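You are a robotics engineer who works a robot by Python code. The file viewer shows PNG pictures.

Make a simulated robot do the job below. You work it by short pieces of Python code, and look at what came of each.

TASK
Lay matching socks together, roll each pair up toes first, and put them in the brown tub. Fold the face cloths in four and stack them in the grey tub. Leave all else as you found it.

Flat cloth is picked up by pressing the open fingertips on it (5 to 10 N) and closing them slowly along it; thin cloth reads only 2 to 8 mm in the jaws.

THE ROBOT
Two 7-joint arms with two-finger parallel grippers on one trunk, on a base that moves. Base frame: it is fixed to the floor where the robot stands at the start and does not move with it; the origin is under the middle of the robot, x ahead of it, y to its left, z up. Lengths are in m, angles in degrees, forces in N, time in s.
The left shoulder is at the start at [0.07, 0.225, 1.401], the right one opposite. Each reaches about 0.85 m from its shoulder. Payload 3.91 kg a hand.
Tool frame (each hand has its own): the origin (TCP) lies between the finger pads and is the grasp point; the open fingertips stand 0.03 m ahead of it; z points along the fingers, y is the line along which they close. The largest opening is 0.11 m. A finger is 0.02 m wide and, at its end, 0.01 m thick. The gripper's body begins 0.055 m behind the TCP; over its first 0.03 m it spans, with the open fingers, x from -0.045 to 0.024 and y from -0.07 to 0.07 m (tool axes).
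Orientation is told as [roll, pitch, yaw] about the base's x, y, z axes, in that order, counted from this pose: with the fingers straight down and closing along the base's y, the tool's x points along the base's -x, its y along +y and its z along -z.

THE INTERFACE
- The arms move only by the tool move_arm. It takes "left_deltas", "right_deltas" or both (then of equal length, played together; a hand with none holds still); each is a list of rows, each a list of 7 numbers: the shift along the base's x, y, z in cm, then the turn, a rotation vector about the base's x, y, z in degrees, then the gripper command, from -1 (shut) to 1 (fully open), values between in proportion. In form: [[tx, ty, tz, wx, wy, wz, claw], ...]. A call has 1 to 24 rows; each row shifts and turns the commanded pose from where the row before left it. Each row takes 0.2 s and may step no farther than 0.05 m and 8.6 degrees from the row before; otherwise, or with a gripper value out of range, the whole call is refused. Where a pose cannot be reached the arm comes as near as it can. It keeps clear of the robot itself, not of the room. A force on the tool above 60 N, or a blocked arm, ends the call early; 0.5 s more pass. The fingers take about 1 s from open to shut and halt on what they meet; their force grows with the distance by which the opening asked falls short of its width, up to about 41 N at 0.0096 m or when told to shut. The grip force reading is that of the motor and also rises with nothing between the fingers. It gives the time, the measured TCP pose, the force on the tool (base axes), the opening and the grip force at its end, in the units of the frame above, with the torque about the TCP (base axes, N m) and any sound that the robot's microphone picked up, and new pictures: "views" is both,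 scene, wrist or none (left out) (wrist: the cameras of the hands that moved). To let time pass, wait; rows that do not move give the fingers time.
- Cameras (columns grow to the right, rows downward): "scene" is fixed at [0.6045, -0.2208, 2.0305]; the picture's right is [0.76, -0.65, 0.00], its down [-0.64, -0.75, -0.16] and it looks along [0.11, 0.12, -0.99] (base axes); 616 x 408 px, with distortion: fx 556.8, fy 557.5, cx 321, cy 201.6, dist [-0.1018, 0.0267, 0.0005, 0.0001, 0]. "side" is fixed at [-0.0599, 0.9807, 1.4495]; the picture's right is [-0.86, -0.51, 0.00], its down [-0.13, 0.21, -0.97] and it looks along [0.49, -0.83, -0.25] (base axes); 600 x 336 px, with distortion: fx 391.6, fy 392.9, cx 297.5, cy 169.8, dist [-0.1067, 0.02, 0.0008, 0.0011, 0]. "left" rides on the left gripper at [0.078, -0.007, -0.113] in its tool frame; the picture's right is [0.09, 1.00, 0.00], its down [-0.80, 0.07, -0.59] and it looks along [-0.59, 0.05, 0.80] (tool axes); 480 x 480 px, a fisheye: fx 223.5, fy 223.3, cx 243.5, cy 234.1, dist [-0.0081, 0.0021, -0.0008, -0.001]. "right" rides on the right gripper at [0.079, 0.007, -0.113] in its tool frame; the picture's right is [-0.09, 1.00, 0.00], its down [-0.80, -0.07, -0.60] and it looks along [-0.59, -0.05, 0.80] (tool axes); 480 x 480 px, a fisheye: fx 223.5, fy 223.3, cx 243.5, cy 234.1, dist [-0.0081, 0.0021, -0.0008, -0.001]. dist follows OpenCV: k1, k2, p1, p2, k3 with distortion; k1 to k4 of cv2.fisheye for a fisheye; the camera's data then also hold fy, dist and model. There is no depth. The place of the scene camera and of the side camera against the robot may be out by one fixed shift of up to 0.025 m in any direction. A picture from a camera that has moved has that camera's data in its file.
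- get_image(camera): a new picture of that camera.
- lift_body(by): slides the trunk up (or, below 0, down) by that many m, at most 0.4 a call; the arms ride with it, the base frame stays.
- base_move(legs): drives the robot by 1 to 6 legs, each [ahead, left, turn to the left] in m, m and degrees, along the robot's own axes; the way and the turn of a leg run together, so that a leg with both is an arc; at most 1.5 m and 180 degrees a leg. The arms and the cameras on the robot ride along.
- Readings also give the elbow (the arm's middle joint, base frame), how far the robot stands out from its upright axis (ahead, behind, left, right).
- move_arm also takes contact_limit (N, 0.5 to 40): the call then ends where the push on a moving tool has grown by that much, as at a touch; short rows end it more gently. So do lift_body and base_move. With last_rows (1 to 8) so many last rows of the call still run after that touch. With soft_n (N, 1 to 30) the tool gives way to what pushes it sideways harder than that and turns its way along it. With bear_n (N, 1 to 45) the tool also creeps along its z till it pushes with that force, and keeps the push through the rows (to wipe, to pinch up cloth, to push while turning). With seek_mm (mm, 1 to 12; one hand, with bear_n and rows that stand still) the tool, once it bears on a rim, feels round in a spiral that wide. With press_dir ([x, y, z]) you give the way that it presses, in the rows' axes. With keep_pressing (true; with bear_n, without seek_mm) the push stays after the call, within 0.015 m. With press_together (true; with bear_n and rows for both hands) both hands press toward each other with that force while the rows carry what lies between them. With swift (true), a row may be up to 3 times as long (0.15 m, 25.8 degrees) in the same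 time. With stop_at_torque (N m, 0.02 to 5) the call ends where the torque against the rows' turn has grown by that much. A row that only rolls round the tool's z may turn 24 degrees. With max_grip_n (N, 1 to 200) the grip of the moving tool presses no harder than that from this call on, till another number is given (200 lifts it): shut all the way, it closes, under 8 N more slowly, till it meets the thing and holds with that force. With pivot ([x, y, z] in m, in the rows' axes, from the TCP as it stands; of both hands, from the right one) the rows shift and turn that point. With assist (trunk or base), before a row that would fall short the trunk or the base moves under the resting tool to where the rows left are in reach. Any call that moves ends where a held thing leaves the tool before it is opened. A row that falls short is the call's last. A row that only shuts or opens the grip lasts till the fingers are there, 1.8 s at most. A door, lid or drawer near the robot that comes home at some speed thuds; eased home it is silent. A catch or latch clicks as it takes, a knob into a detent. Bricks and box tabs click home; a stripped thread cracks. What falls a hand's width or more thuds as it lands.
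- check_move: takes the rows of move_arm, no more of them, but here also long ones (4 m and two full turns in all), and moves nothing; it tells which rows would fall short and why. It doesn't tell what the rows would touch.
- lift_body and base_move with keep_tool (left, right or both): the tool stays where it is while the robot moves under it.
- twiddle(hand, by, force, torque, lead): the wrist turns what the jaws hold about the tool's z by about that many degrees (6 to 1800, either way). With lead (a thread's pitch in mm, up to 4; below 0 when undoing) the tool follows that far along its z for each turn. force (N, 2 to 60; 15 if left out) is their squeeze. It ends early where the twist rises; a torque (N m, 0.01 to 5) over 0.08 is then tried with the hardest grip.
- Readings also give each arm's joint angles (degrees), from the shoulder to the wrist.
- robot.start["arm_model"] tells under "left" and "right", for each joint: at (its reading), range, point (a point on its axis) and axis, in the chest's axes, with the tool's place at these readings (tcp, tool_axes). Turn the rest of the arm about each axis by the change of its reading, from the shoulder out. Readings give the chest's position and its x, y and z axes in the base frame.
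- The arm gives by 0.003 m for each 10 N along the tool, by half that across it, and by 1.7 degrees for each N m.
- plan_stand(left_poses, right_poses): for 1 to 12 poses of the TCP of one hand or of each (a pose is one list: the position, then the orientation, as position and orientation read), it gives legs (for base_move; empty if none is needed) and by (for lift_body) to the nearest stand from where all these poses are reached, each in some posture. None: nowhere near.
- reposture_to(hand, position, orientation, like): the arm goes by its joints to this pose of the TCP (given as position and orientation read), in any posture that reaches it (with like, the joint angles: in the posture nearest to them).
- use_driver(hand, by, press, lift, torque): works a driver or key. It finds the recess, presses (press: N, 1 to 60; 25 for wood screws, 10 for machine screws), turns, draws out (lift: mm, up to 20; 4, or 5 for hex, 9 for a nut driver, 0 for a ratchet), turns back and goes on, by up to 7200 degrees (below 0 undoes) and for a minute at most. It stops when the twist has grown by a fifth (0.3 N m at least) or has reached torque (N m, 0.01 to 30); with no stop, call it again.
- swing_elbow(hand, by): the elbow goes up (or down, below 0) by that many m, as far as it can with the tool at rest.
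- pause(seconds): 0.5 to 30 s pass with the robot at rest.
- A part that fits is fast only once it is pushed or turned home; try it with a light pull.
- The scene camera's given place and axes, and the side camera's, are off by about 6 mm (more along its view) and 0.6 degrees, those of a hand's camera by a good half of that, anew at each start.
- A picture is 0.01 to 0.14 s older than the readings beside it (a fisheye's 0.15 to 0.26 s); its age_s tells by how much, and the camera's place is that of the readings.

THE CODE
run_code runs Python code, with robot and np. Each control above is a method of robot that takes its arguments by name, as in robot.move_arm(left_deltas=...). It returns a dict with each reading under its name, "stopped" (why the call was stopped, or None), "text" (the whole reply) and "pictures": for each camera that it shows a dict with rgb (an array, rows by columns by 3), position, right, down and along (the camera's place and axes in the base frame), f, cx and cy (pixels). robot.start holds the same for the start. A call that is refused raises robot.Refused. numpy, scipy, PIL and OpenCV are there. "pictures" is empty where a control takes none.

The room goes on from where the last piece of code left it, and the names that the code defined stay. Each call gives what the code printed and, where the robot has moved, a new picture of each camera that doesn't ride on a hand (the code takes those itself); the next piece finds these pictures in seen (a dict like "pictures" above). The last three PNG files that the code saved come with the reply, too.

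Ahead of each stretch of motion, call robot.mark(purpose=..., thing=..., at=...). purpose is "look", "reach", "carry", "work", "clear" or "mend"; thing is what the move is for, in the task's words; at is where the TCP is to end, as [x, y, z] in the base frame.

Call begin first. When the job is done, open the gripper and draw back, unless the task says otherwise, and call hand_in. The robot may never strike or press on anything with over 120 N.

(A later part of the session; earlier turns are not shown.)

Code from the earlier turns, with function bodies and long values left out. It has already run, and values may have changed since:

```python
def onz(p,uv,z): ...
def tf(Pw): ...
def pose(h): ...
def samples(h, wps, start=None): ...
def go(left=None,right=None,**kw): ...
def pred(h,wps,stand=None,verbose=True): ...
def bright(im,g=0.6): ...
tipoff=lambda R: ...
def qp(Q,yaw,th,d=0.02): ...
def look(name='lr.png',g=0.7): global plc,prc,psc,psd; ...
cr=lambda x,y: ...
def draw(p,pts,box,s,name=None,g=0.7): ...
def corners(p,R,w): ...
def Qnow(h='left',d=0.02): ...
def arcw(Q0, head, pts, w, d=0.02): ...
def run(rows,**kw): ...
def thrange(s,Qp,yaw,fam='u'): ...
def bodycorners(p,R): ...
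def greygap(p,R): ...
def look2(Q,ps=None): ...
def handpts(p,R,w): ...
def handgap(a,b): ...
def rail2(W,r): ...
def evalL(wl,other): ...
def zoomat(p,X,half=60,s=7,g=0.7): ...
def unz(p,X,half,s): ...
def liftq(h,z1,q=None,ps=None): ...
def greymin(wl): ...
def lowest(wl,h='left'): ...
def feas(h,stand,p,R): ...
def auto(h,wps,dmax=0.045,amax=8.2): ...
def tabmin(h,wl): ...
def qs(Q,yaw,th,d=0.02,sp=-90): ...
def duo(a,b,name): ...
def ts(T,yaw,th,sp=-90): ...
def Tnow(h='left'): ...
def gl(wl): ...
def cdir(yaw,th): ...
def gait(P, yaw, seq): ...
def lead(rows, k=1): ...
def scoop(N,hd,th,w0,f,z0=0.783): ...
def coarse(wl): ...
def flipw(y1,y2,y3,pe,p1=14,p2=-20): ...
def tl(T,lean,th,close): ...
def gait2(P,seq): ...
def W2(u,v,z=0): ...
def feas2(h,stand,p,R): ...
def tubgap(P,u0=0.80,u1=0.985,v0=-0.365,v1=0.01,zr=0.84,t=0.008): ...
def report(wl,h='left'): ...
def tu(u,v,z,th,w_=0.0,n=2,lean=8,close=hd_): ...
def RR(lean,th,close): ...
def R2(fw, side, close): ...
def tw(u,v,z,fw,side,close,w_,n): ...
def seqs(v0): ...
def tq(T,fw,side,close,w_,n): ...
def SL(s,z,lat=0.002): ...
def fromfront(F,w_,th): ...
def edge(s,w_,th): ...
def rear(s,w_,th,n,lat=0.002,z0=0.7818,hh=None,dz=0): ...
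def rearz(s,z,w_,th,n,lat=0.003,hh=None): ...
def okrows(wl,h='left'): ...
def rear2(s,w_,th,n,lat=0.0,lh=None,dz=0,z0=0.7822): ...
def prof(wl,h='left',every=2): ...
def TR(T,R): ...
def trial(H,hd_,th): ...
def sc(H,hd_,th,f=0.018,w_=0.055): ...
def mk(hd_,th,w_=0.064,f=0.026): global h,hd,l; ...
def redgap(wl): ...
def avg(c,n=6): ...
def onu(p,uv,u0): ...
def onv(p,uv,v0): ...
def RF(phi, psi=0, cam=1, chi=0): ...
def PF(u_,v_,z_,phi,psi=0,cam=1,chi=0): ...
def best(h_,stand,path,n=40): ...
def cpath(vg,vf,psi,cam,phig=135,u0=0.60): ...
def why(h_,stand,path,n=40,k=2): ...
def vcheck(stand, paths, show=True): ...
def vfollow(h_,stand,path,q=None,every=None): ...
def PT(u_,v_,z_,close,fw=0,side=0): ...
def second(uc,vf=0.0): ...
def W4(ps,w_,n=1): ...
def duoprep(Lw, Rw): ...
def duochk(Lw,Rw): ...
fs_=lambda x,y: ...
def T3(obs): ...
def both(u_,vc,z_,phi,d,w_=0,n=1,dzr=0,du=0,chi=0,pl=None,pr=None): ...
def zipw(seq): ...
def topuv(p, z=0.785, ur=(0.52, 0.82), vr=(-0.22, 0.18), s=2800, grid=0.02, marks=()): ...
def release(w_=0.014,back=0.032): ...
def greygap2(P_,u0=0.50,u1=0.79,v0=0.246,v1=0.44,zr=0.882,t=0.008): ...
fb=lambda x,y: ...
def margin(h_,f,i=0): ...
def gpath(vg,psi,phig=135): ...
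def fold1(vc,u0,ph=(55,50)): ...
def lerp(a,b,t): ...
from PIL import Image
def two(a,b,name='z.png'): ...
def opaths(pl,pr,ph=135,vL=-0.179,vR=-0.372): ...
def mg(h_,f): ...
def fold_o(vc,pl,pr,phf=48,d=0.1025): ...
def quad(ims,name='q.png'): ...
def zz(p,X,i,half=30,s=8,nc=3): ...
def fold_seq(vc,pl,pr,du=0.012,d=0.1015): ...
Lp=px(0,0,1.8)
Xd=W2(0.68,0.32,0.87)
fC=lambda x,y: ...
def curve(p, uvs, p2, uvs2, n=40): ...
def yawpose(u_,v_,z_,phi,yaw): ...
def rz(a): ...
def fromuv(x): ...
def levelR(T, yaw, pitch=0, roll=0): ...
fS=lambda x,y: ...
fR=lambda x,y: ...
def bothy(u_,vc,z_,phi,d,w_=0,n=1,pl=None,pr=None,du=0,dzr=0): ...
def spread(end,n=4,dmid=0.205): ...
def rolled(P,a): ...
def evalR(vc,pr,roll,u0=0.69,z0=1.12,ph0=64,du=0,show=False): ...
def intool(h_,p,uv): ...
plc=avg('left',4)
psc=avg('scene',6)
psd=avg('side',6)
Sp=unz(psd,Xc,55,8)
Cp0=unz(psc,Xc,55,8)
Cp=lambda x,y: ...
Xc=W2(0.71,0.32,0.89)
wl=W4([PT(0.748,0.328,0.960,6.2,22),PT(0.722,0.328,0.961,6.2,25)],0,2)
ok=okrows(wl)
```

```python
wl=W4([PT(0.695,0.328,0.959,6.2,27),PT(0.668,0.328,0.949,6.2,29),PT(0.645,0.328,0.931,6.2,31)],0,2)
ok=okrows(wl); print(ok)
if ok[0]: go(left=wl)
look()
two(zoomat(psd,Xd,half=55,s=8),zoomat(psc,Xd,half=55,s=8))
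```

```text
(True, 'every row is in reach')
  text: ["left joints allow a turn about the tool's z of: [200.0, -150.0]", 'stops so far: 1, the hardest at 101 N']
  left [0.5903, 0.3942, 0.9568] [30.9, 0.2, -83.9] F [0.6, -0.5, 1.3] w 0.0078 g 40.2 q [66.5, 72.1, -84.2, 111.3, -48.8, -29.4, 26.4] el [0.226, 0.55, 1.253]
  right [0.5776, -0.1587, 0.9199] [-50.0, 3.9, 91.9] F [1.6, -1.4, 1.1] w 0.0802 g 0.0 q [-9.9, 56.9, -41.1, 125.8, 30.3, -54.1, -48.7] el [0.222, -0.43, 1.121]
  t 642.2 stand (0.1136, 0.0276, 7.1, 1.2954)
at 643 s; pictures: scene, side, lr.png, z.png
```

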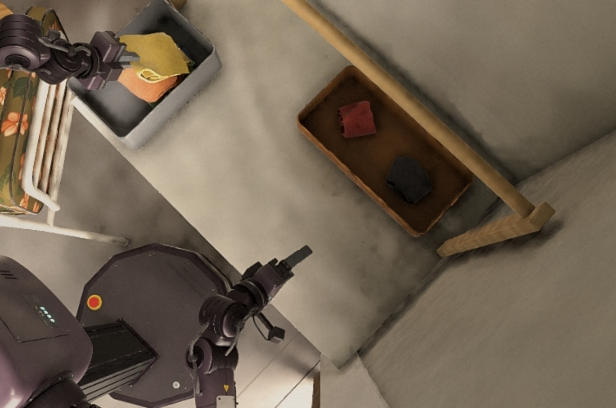

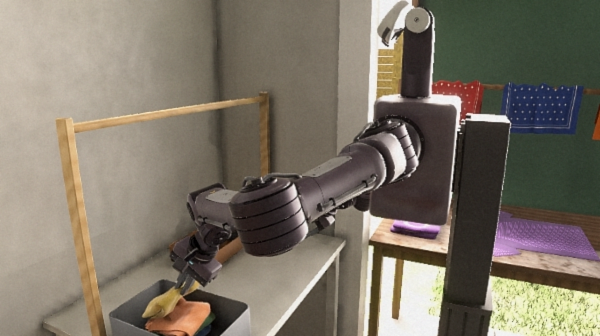

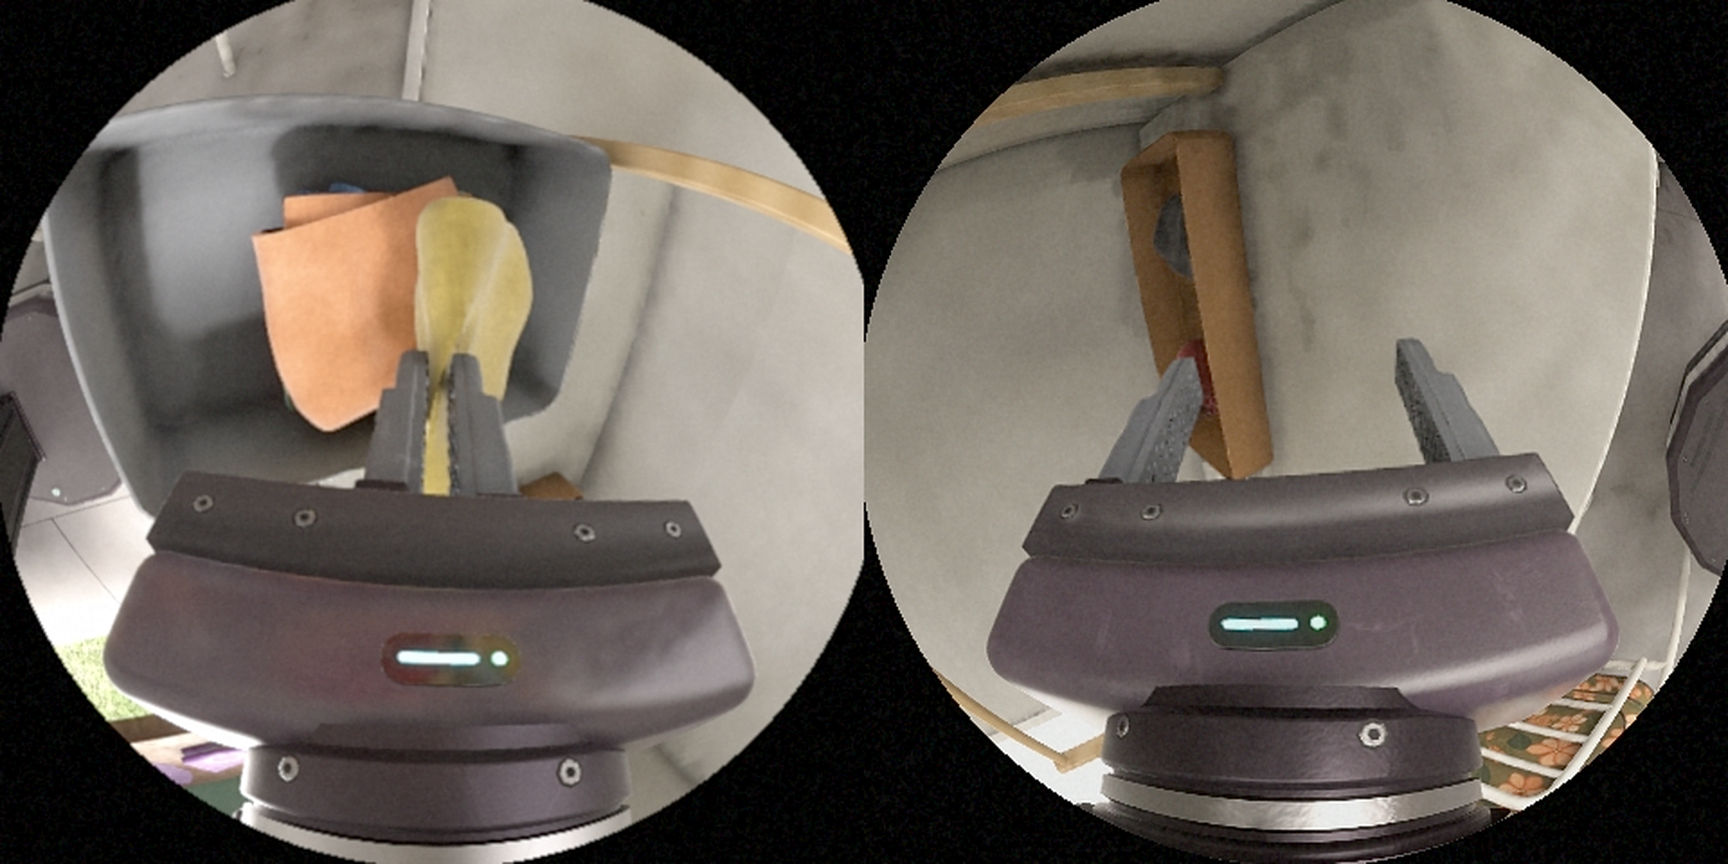

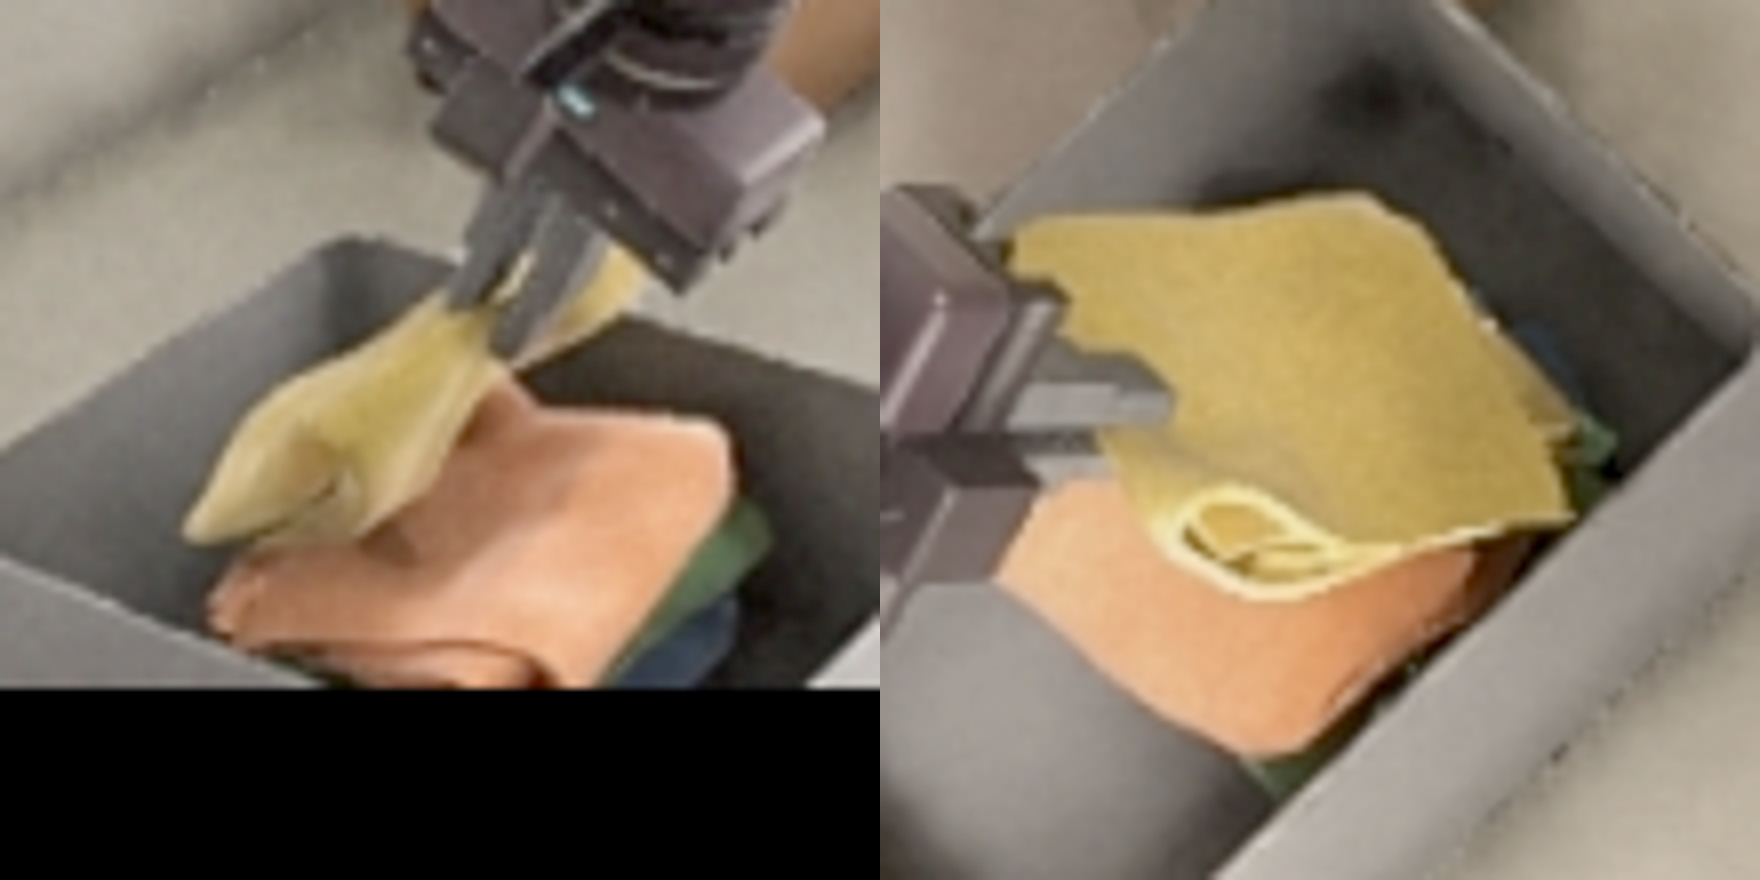

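```python
wl=W4([PT(0.629,0.328,0.908,6.2,33),PT(0.621,0.328,0.882,6.2,35)],0,2)
ok=okrows(wl); g=min(greygap2(handpts(*s)) for s in samples('left',wl)); print(ok,g)
if ok[0] and g>0.006: go(left=wl)
look()
two(zoomat(psd,Xd,half=55,s=8),zoomat(psc,Xd,half=55,s=8))
```

```text
(True, 'every row is in reach') 0.030275587538013543
  text: ["left joints allow a turn about the tool's z of: [190.0, -160.0]", 'stops so far: 1, the hardest at 101 N']
  left [0.5652, 0.3906, 0.9065] [35.2, -0.3, -83.9] F [-0.2, -0.6, 1.1] w 0.0078 g 39.8 q [57.7, 74.9, -89.3, 113.2, -28.3, -34.3, 16.6] el [0.205, 0.553, 1.244]
  right [0.5773, -0.1586, 0.9201] [-50.0, 3.9, 91.9] F [1.4, -1.4, 1.2] w 0.0802 g 0.0 q [-9.9, 56.9, -41.1, 125.8, 30.2, -54.1, -48.7] el [0.222, -0.43, 1.121]
  t 644.7 stand (0.1136, 0.0276, 7.1, 1.2954)
at 645 s; pictures: scene, side, lr.png, z.png
```

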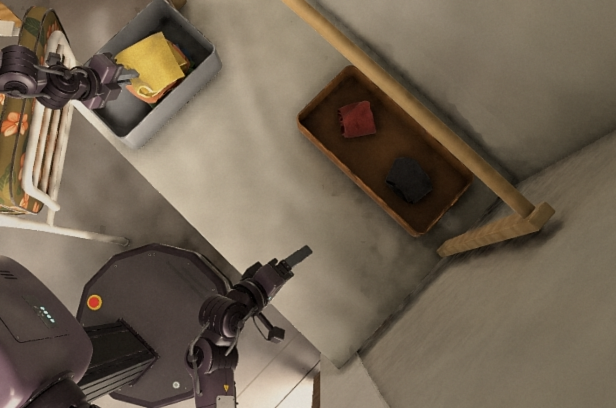

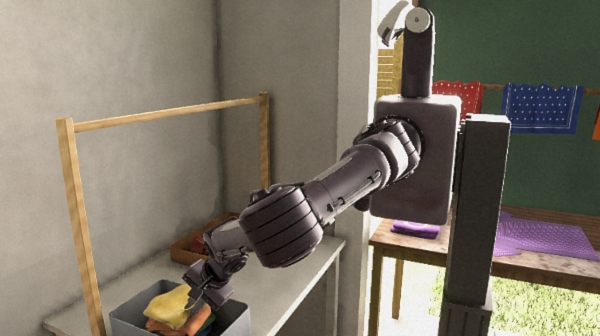

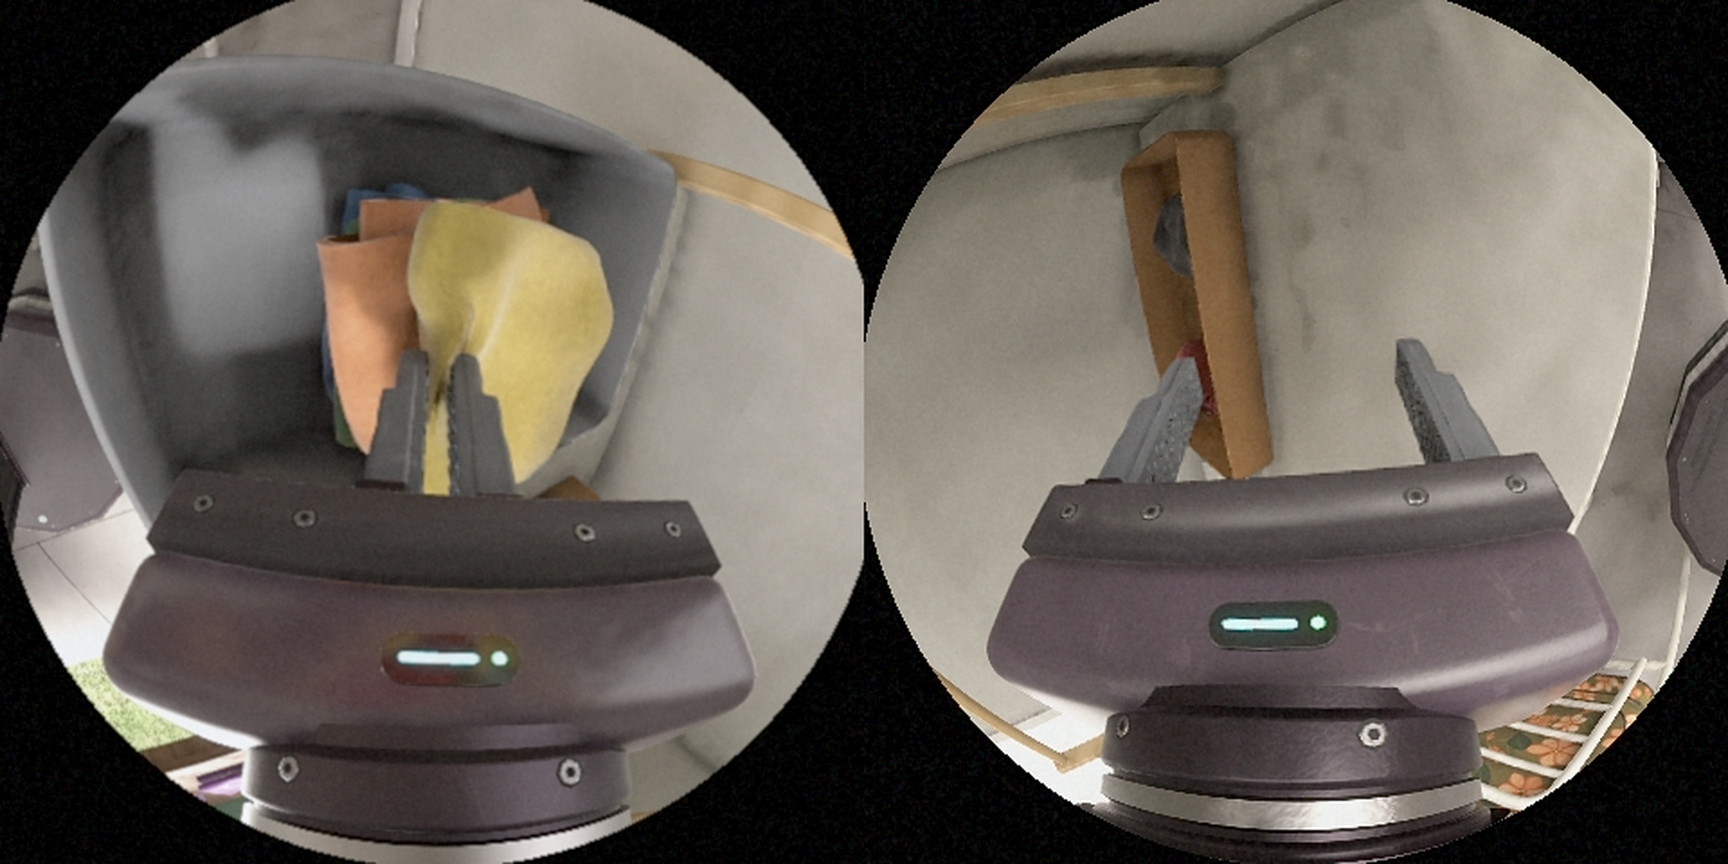

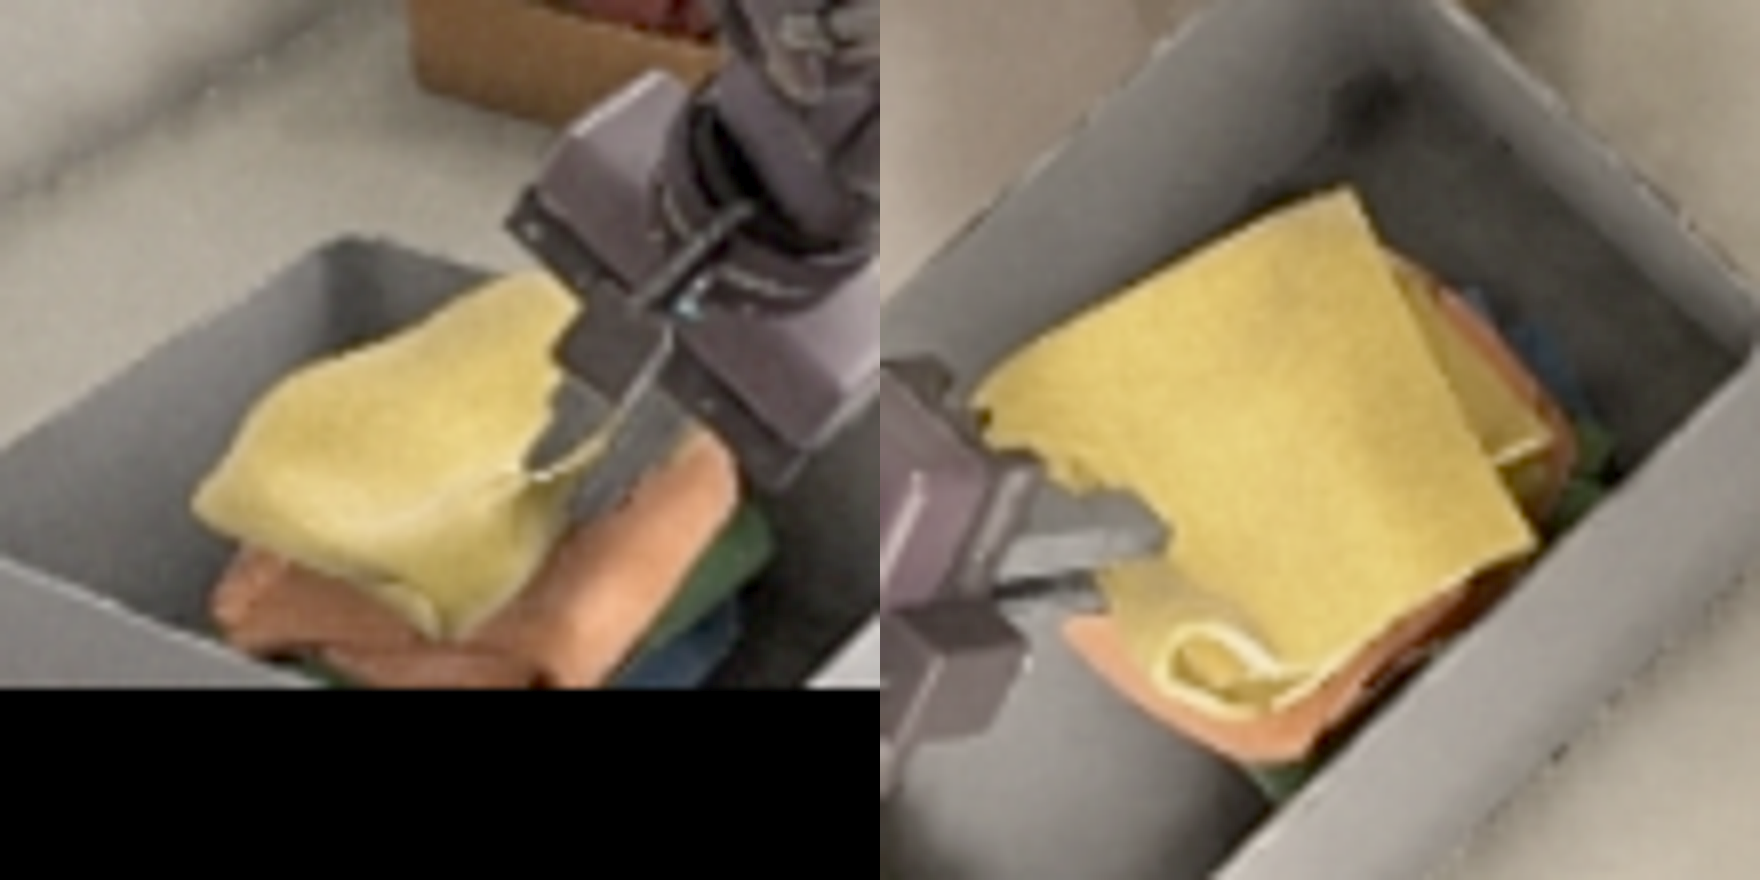

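```python
go(left=[(*PT(0.621,0.329,0.873,6.2,36),0,2)])
robot.mark(purpose='clear',thing='yellow face cloth',at=list(PT(0.585,0.31,0.97,6.2,38)[0]))
p_,R_=pose('left')
wl=[(p_,R_,0.016,1),(p_,R_,0.024,1),(p_,R_,0.024,1),(*PT(0.593,0.329,0.906,6.2,36),0.024,3),(*PT(0.585,0.315,0.965,6.2,38),0.04,3)]
g=min(greygap2(handpts(*s)) for s in samples('left',wl)); ok=okrows(wl); print(g,ok,margin('left',pred('left',wl)))
if ok[0] and g>0.006: go(left=wl)
look()
two(zoomat(psd,Xd,half=55,s=8),zoomat(psc,Xd,half=55,s=8))
```

```text
text: ["left joints allow a turn about the tool's z of: [190.0, -160.0]", 'stops so far: 1, the hardest at 101 N']
  left [0.565, 0.3923, 0.8975] [36.0, -0.1, -83.9] F [-0.3, -1.2, 1.6] w 0.0078 g 39.5 q [56.4, 74.6, -90.2, 112.3, -24.7, -34.7, 14.4] el [0.205, 0.552, 1.241]
  right [0.5772, -0.1586, 0.9201] [-50.0, 3.9, 91.9] F [1.4, -1.3, 1.1] w 0.0802 g 0.1 q [-9.9, 56.9, -41.1, 125.8, 30.2, -54.1, -48.7] el [0.222, -0.43, 1.121]
  t 645.8 stand (0.1136, 0.0276, 7.1, 1.2954)
pred left err 0.0000 [ 63.  84. -84. 129. -40. -37.  26.] el [0.16 0.56 1.27] {'wall': 0.708, 'rail': 0.299, 'postL': 0.207, 'back': 0.441, 'grey': 0.007, 'brown': 0.354, 'chest': 0.217}
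0.02012083416966834 (True, 'every row is in reach') 15(j4)
  text: ["left joints allow a turn about the tool's z of: [200.0, -140.0]", 'stops so far: 1, the hardest at 101 N']
  left [0.5291, 0.3742, 0.9879] [37.9, 0.4, -83.5] F [0.4, -0.4, 2.7] w 0.0398 g 0.1 q [64.5, 84.7, -86.3, 129.8, -39.7, -38.1, 26.2] el [0.165, 0.561, 1.277]
  right [0.5773, -0.1586, 0.9201] [-50.0, 3.8, 91.9] F [1.7, -1.4, 1.2] w 0.0802 g 0.1 q [-9.8, 56.8, -41.2, 125.6, 30.2, -54.0, -48.7] el [0.222, -0.43, 1.121]
  t 650.0 stand (0.1136, 0.0276, 7.1, 1.2961)
at 650 s; pictures: scene, side, lr.png, z.png
```

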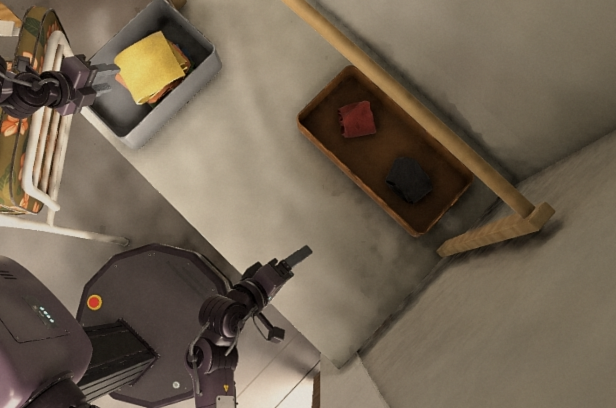

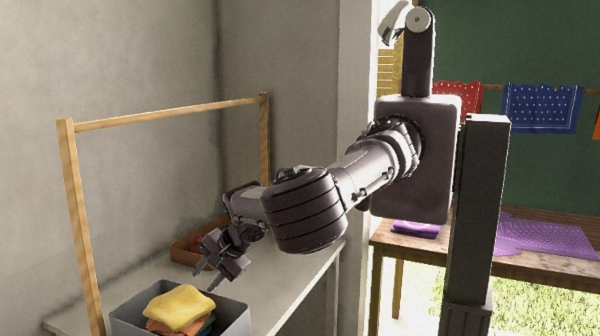

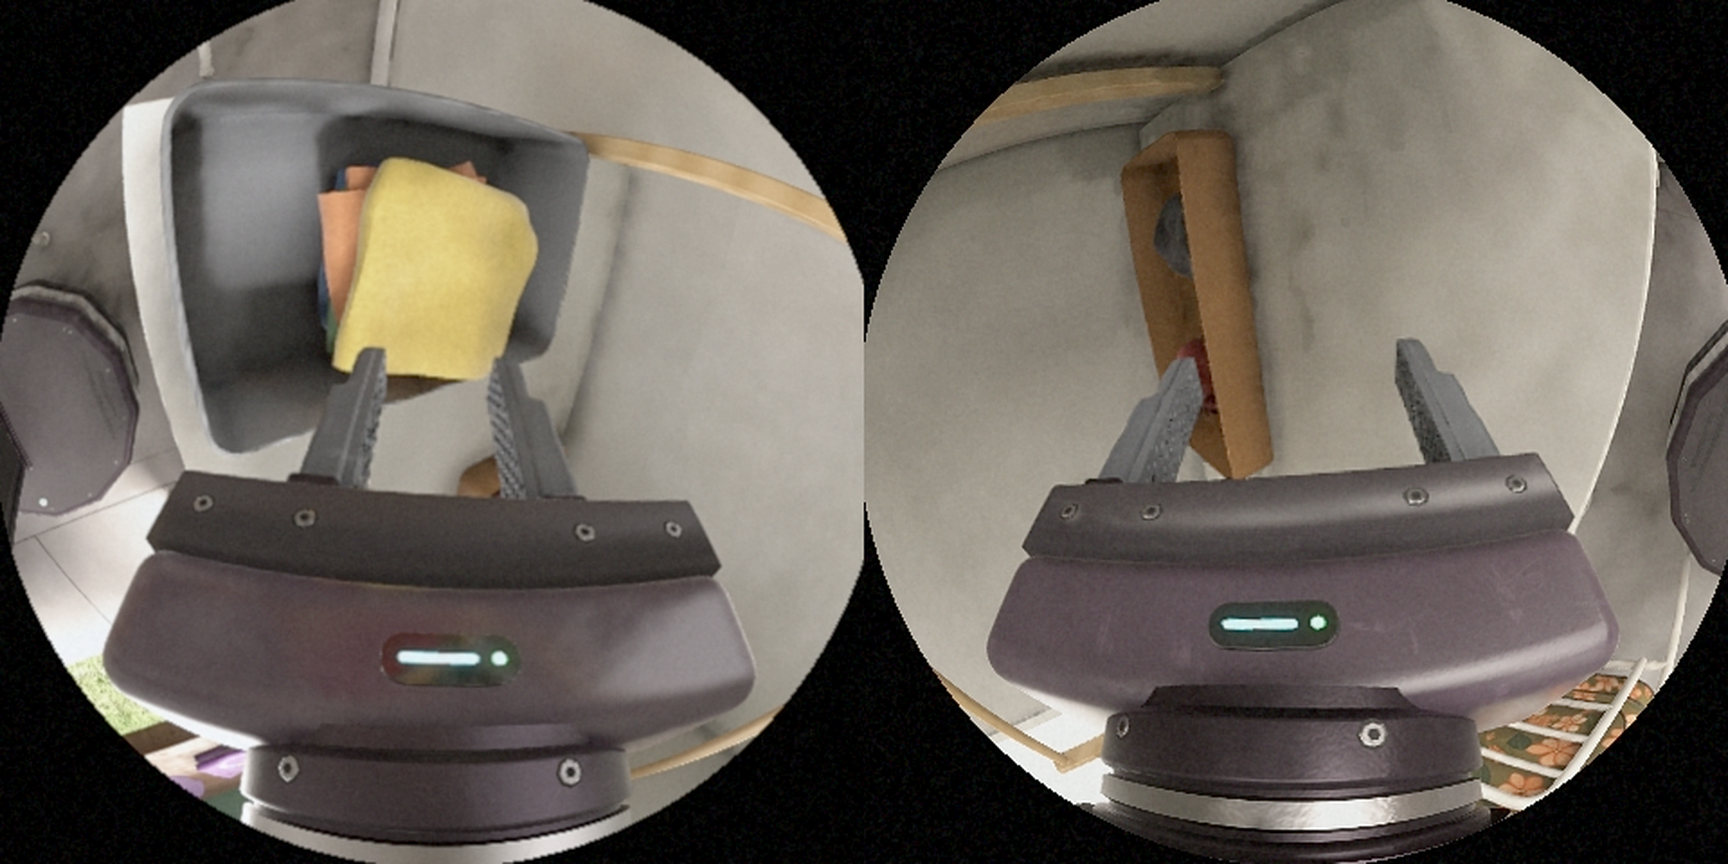

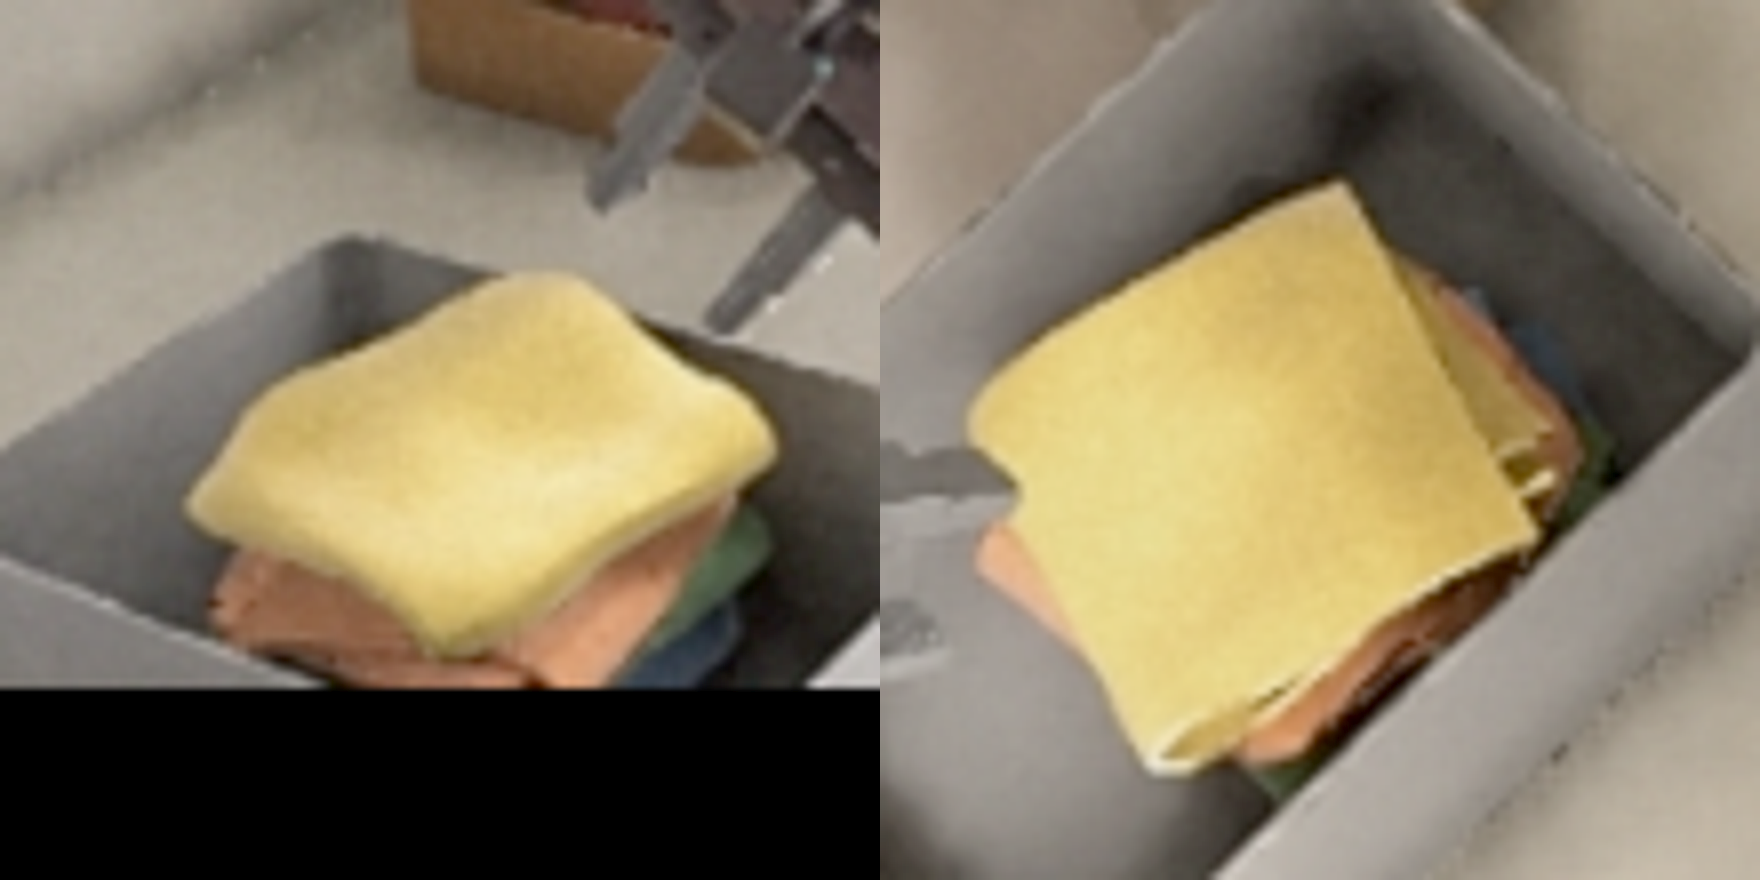

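```python
plc=avg('left',6); psc=avg('scene',8); psd=avg('side',8)
Sp=unz(psd,Xd,55,8); Cp0=unz(psc,Xd,55,8); Cp=lambda x,y:Cp0(x-880,y)
print('far left',T3([(psd,Sp(187,505)),(psc,Cp(1343,183)),(plc,Lp(520,203))]))
print('far right',T3([(psd,Sp(545,272)),(psc,Cp(1535,540)),(plc,Lp(487,378))]))
print('near right',T3([(psd,Sp(776,450)),(psc,Cp(1160,770)),(plc,Lp(334,368))]))
print('near left',T3([(psd,Sp(445,645)),(psc,Cp(972,420)),(plc,Lp(388,160))]))
print('mid top',T3([(psd,Sp(480,440)),(psc,Cp(1240,470))]))
two(zoomat(plc,Xd,90,5),zoomat(psd,Xd,45,10))
a=np.asarray(robot.start['pictures']['scene']['rgb']).astype(float); b=np.asarray(psc['rgb']).astype(float)
Image.fromarray(((a+b)/2).astype(np.uint8)).resize((1540,1020),Image.BICUBIC).save('blend.png')
```

```text
far left (array([0.7373, 0.3762, 0.8648]), [array([-0.1, -0.1]), array([0.1, 0.4]), array([ 0.4, -0.3])])
far right (array([0.6987, 0.2446, 0.8901]), [array([ 0.1, -0.8]), array([ 0.2, -0.3]), array([-1.4, -0.9])])
near right (array([0.5803, 0.2785, 0.8756]), [array([-0.1, -0.7]), array([0.2, 0.5]), array([-0.6, -1.6])])
near left (array([0.6138, 0.398 , 0.8713]), [array([-0.7, -0.6]), array([0.2, 0.6]), array([-1.2, -0.6])])
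mid top (array([0.6573, 0.3257, 0.8822]), [array([0.5, 0.1]), array([ 0.1, -0.6])])
at 650 s; pictures: z.png, blend.png
```

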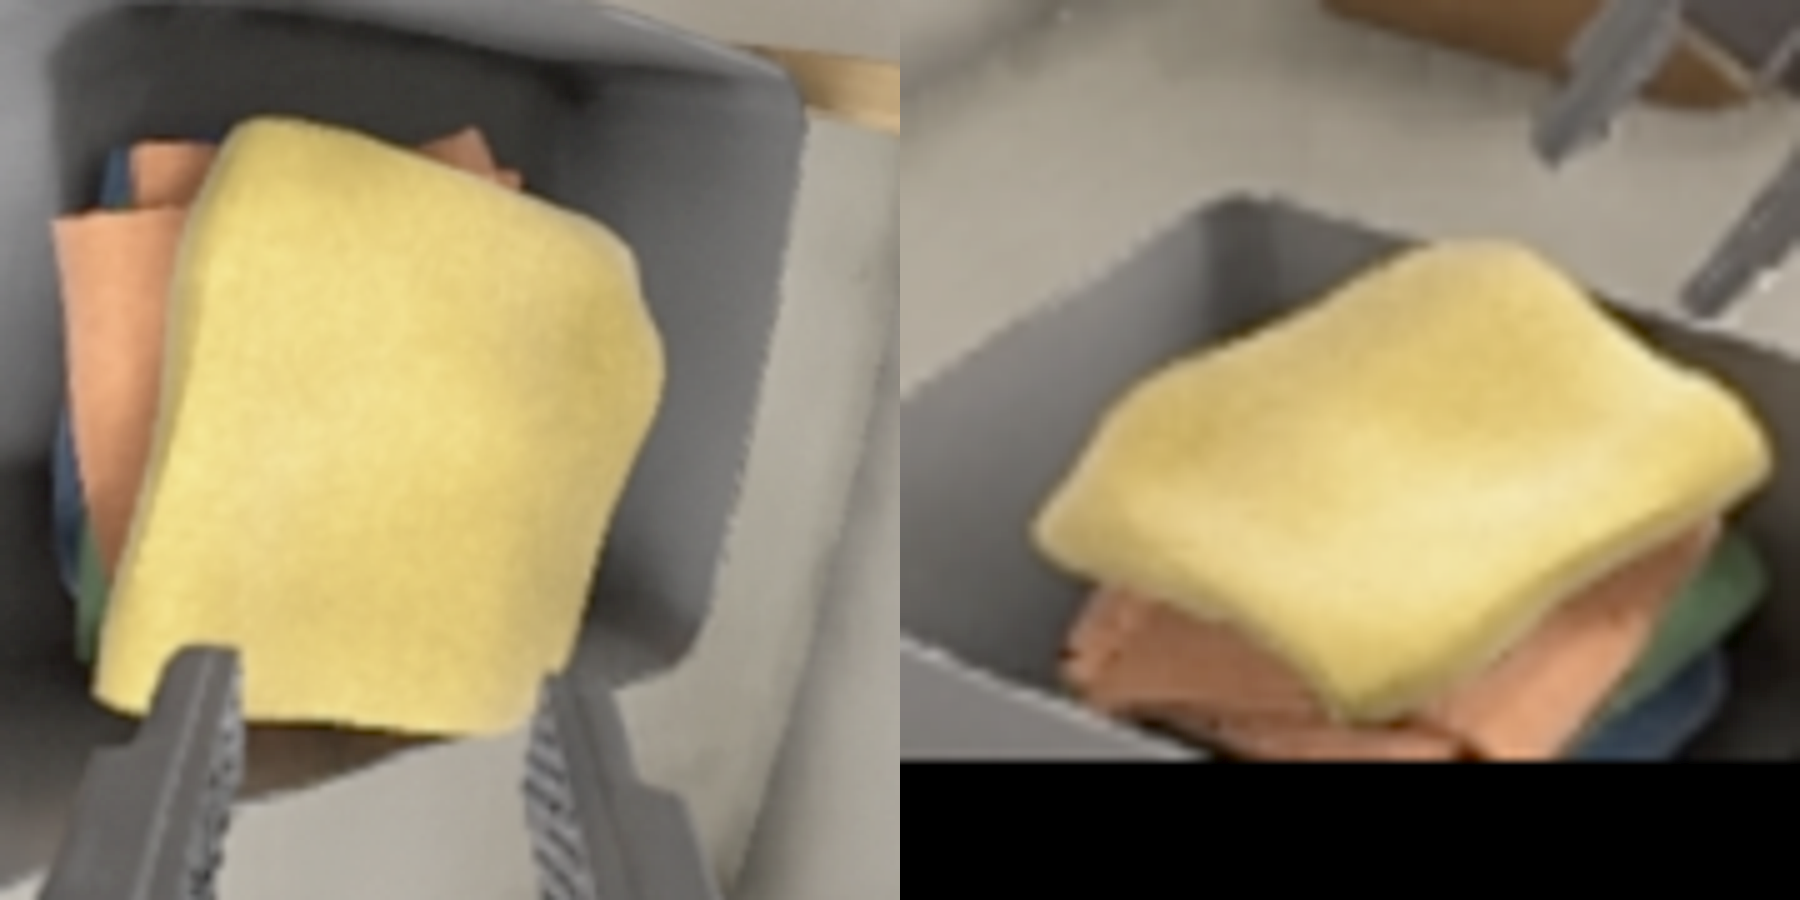

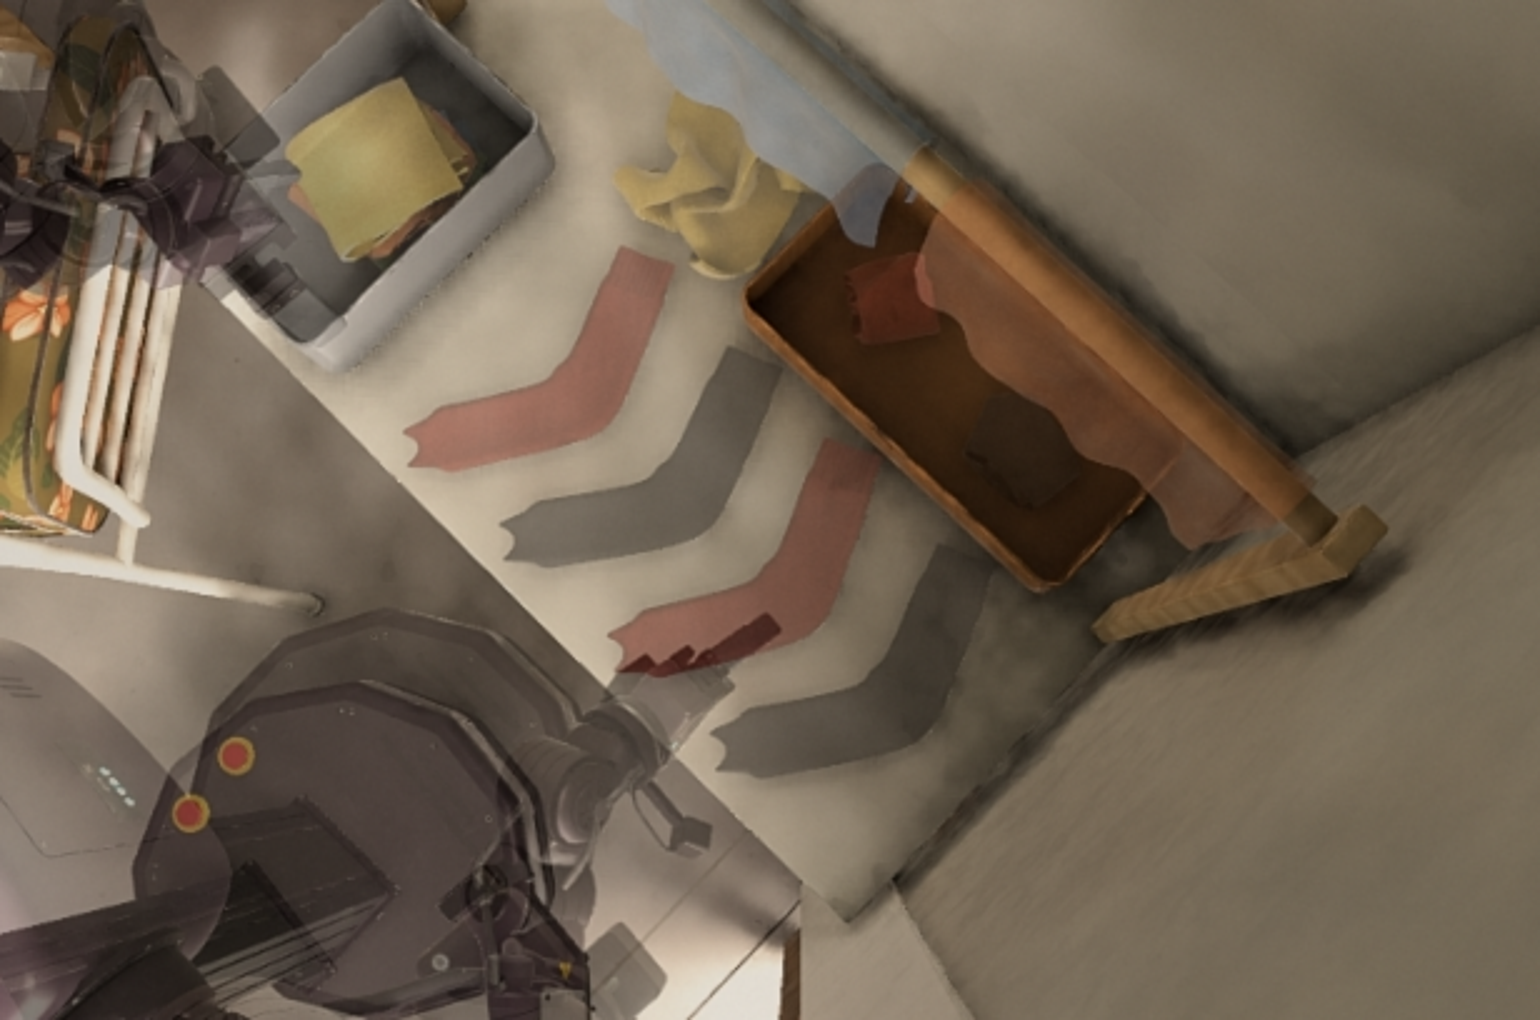

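```python
wl=auto('left',[(*PT(0.59,0.30,1.01,6.2,36,4),0.08,2),(*PT(0.60,0.26,1.06,6.2,34,8),0.11,2)])
f=pred('left',wl); ok=okrows(wl); print(margin('left',f),ok)
robot.mark(purpose='clear',thing='face cloths in the grey tub',at=list(wl[-1][0]))
if ok[0]: go(left=wl)
psc=avg('scene',8); psd=avg('side',8)
quad([bright(np.asarray(zoomat(psc,W2(0.89,-0.17,0.8),100,4)),0.75),zoomat(psd,W2(0.89,-0.17,0.8),50,8),zoomat(psc,Xd,80,5),zoomat(psd,Xd,50,8)])
```

```text
pred left err 0.0000 [ 78.  75. -75. 130. -68. -22.  48.] el [0.21 0.56 1.28] {'wall': 0.665, 'rail': 0.221, 'postL': 0.245, 'back': 0.458, 'grey': 0.097, 'brown': 0.392, 'chest': 0.216}
13(j4) (True, 'every row is in reach')
  text: ["left joints allow a turn about the tool's z of: [220.0, -120.0]", 'stops so far: 1, the hardest at 101 N']
  left [0.5504, 0.3249, 1.0853] [34.1, -6.9, -85.6] F [-0.2, -0.7, 0.9] w 0.1095 g 0.1 q [77.0, 76.3, -72.8, 131.2, -68.3, -21.8, 49.0] el [0.21, 0.556, 1.282]
  right [0.5772, -0.1587, 0.9202] [-50.0, 3.9, 91.9] F [2.5, -1.2, 1.1] w 0.0802 g 0.1 q [-9.9, 56.9, -41.2, 125.7, 30.3, -54.0, -48.8] el [0.222, -0.43, 1.121]
  t 651.4 stand (0.1136, 0.0276, 7.1, 1.2961)
at 651 s; pictures: scene, side, q.png
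```

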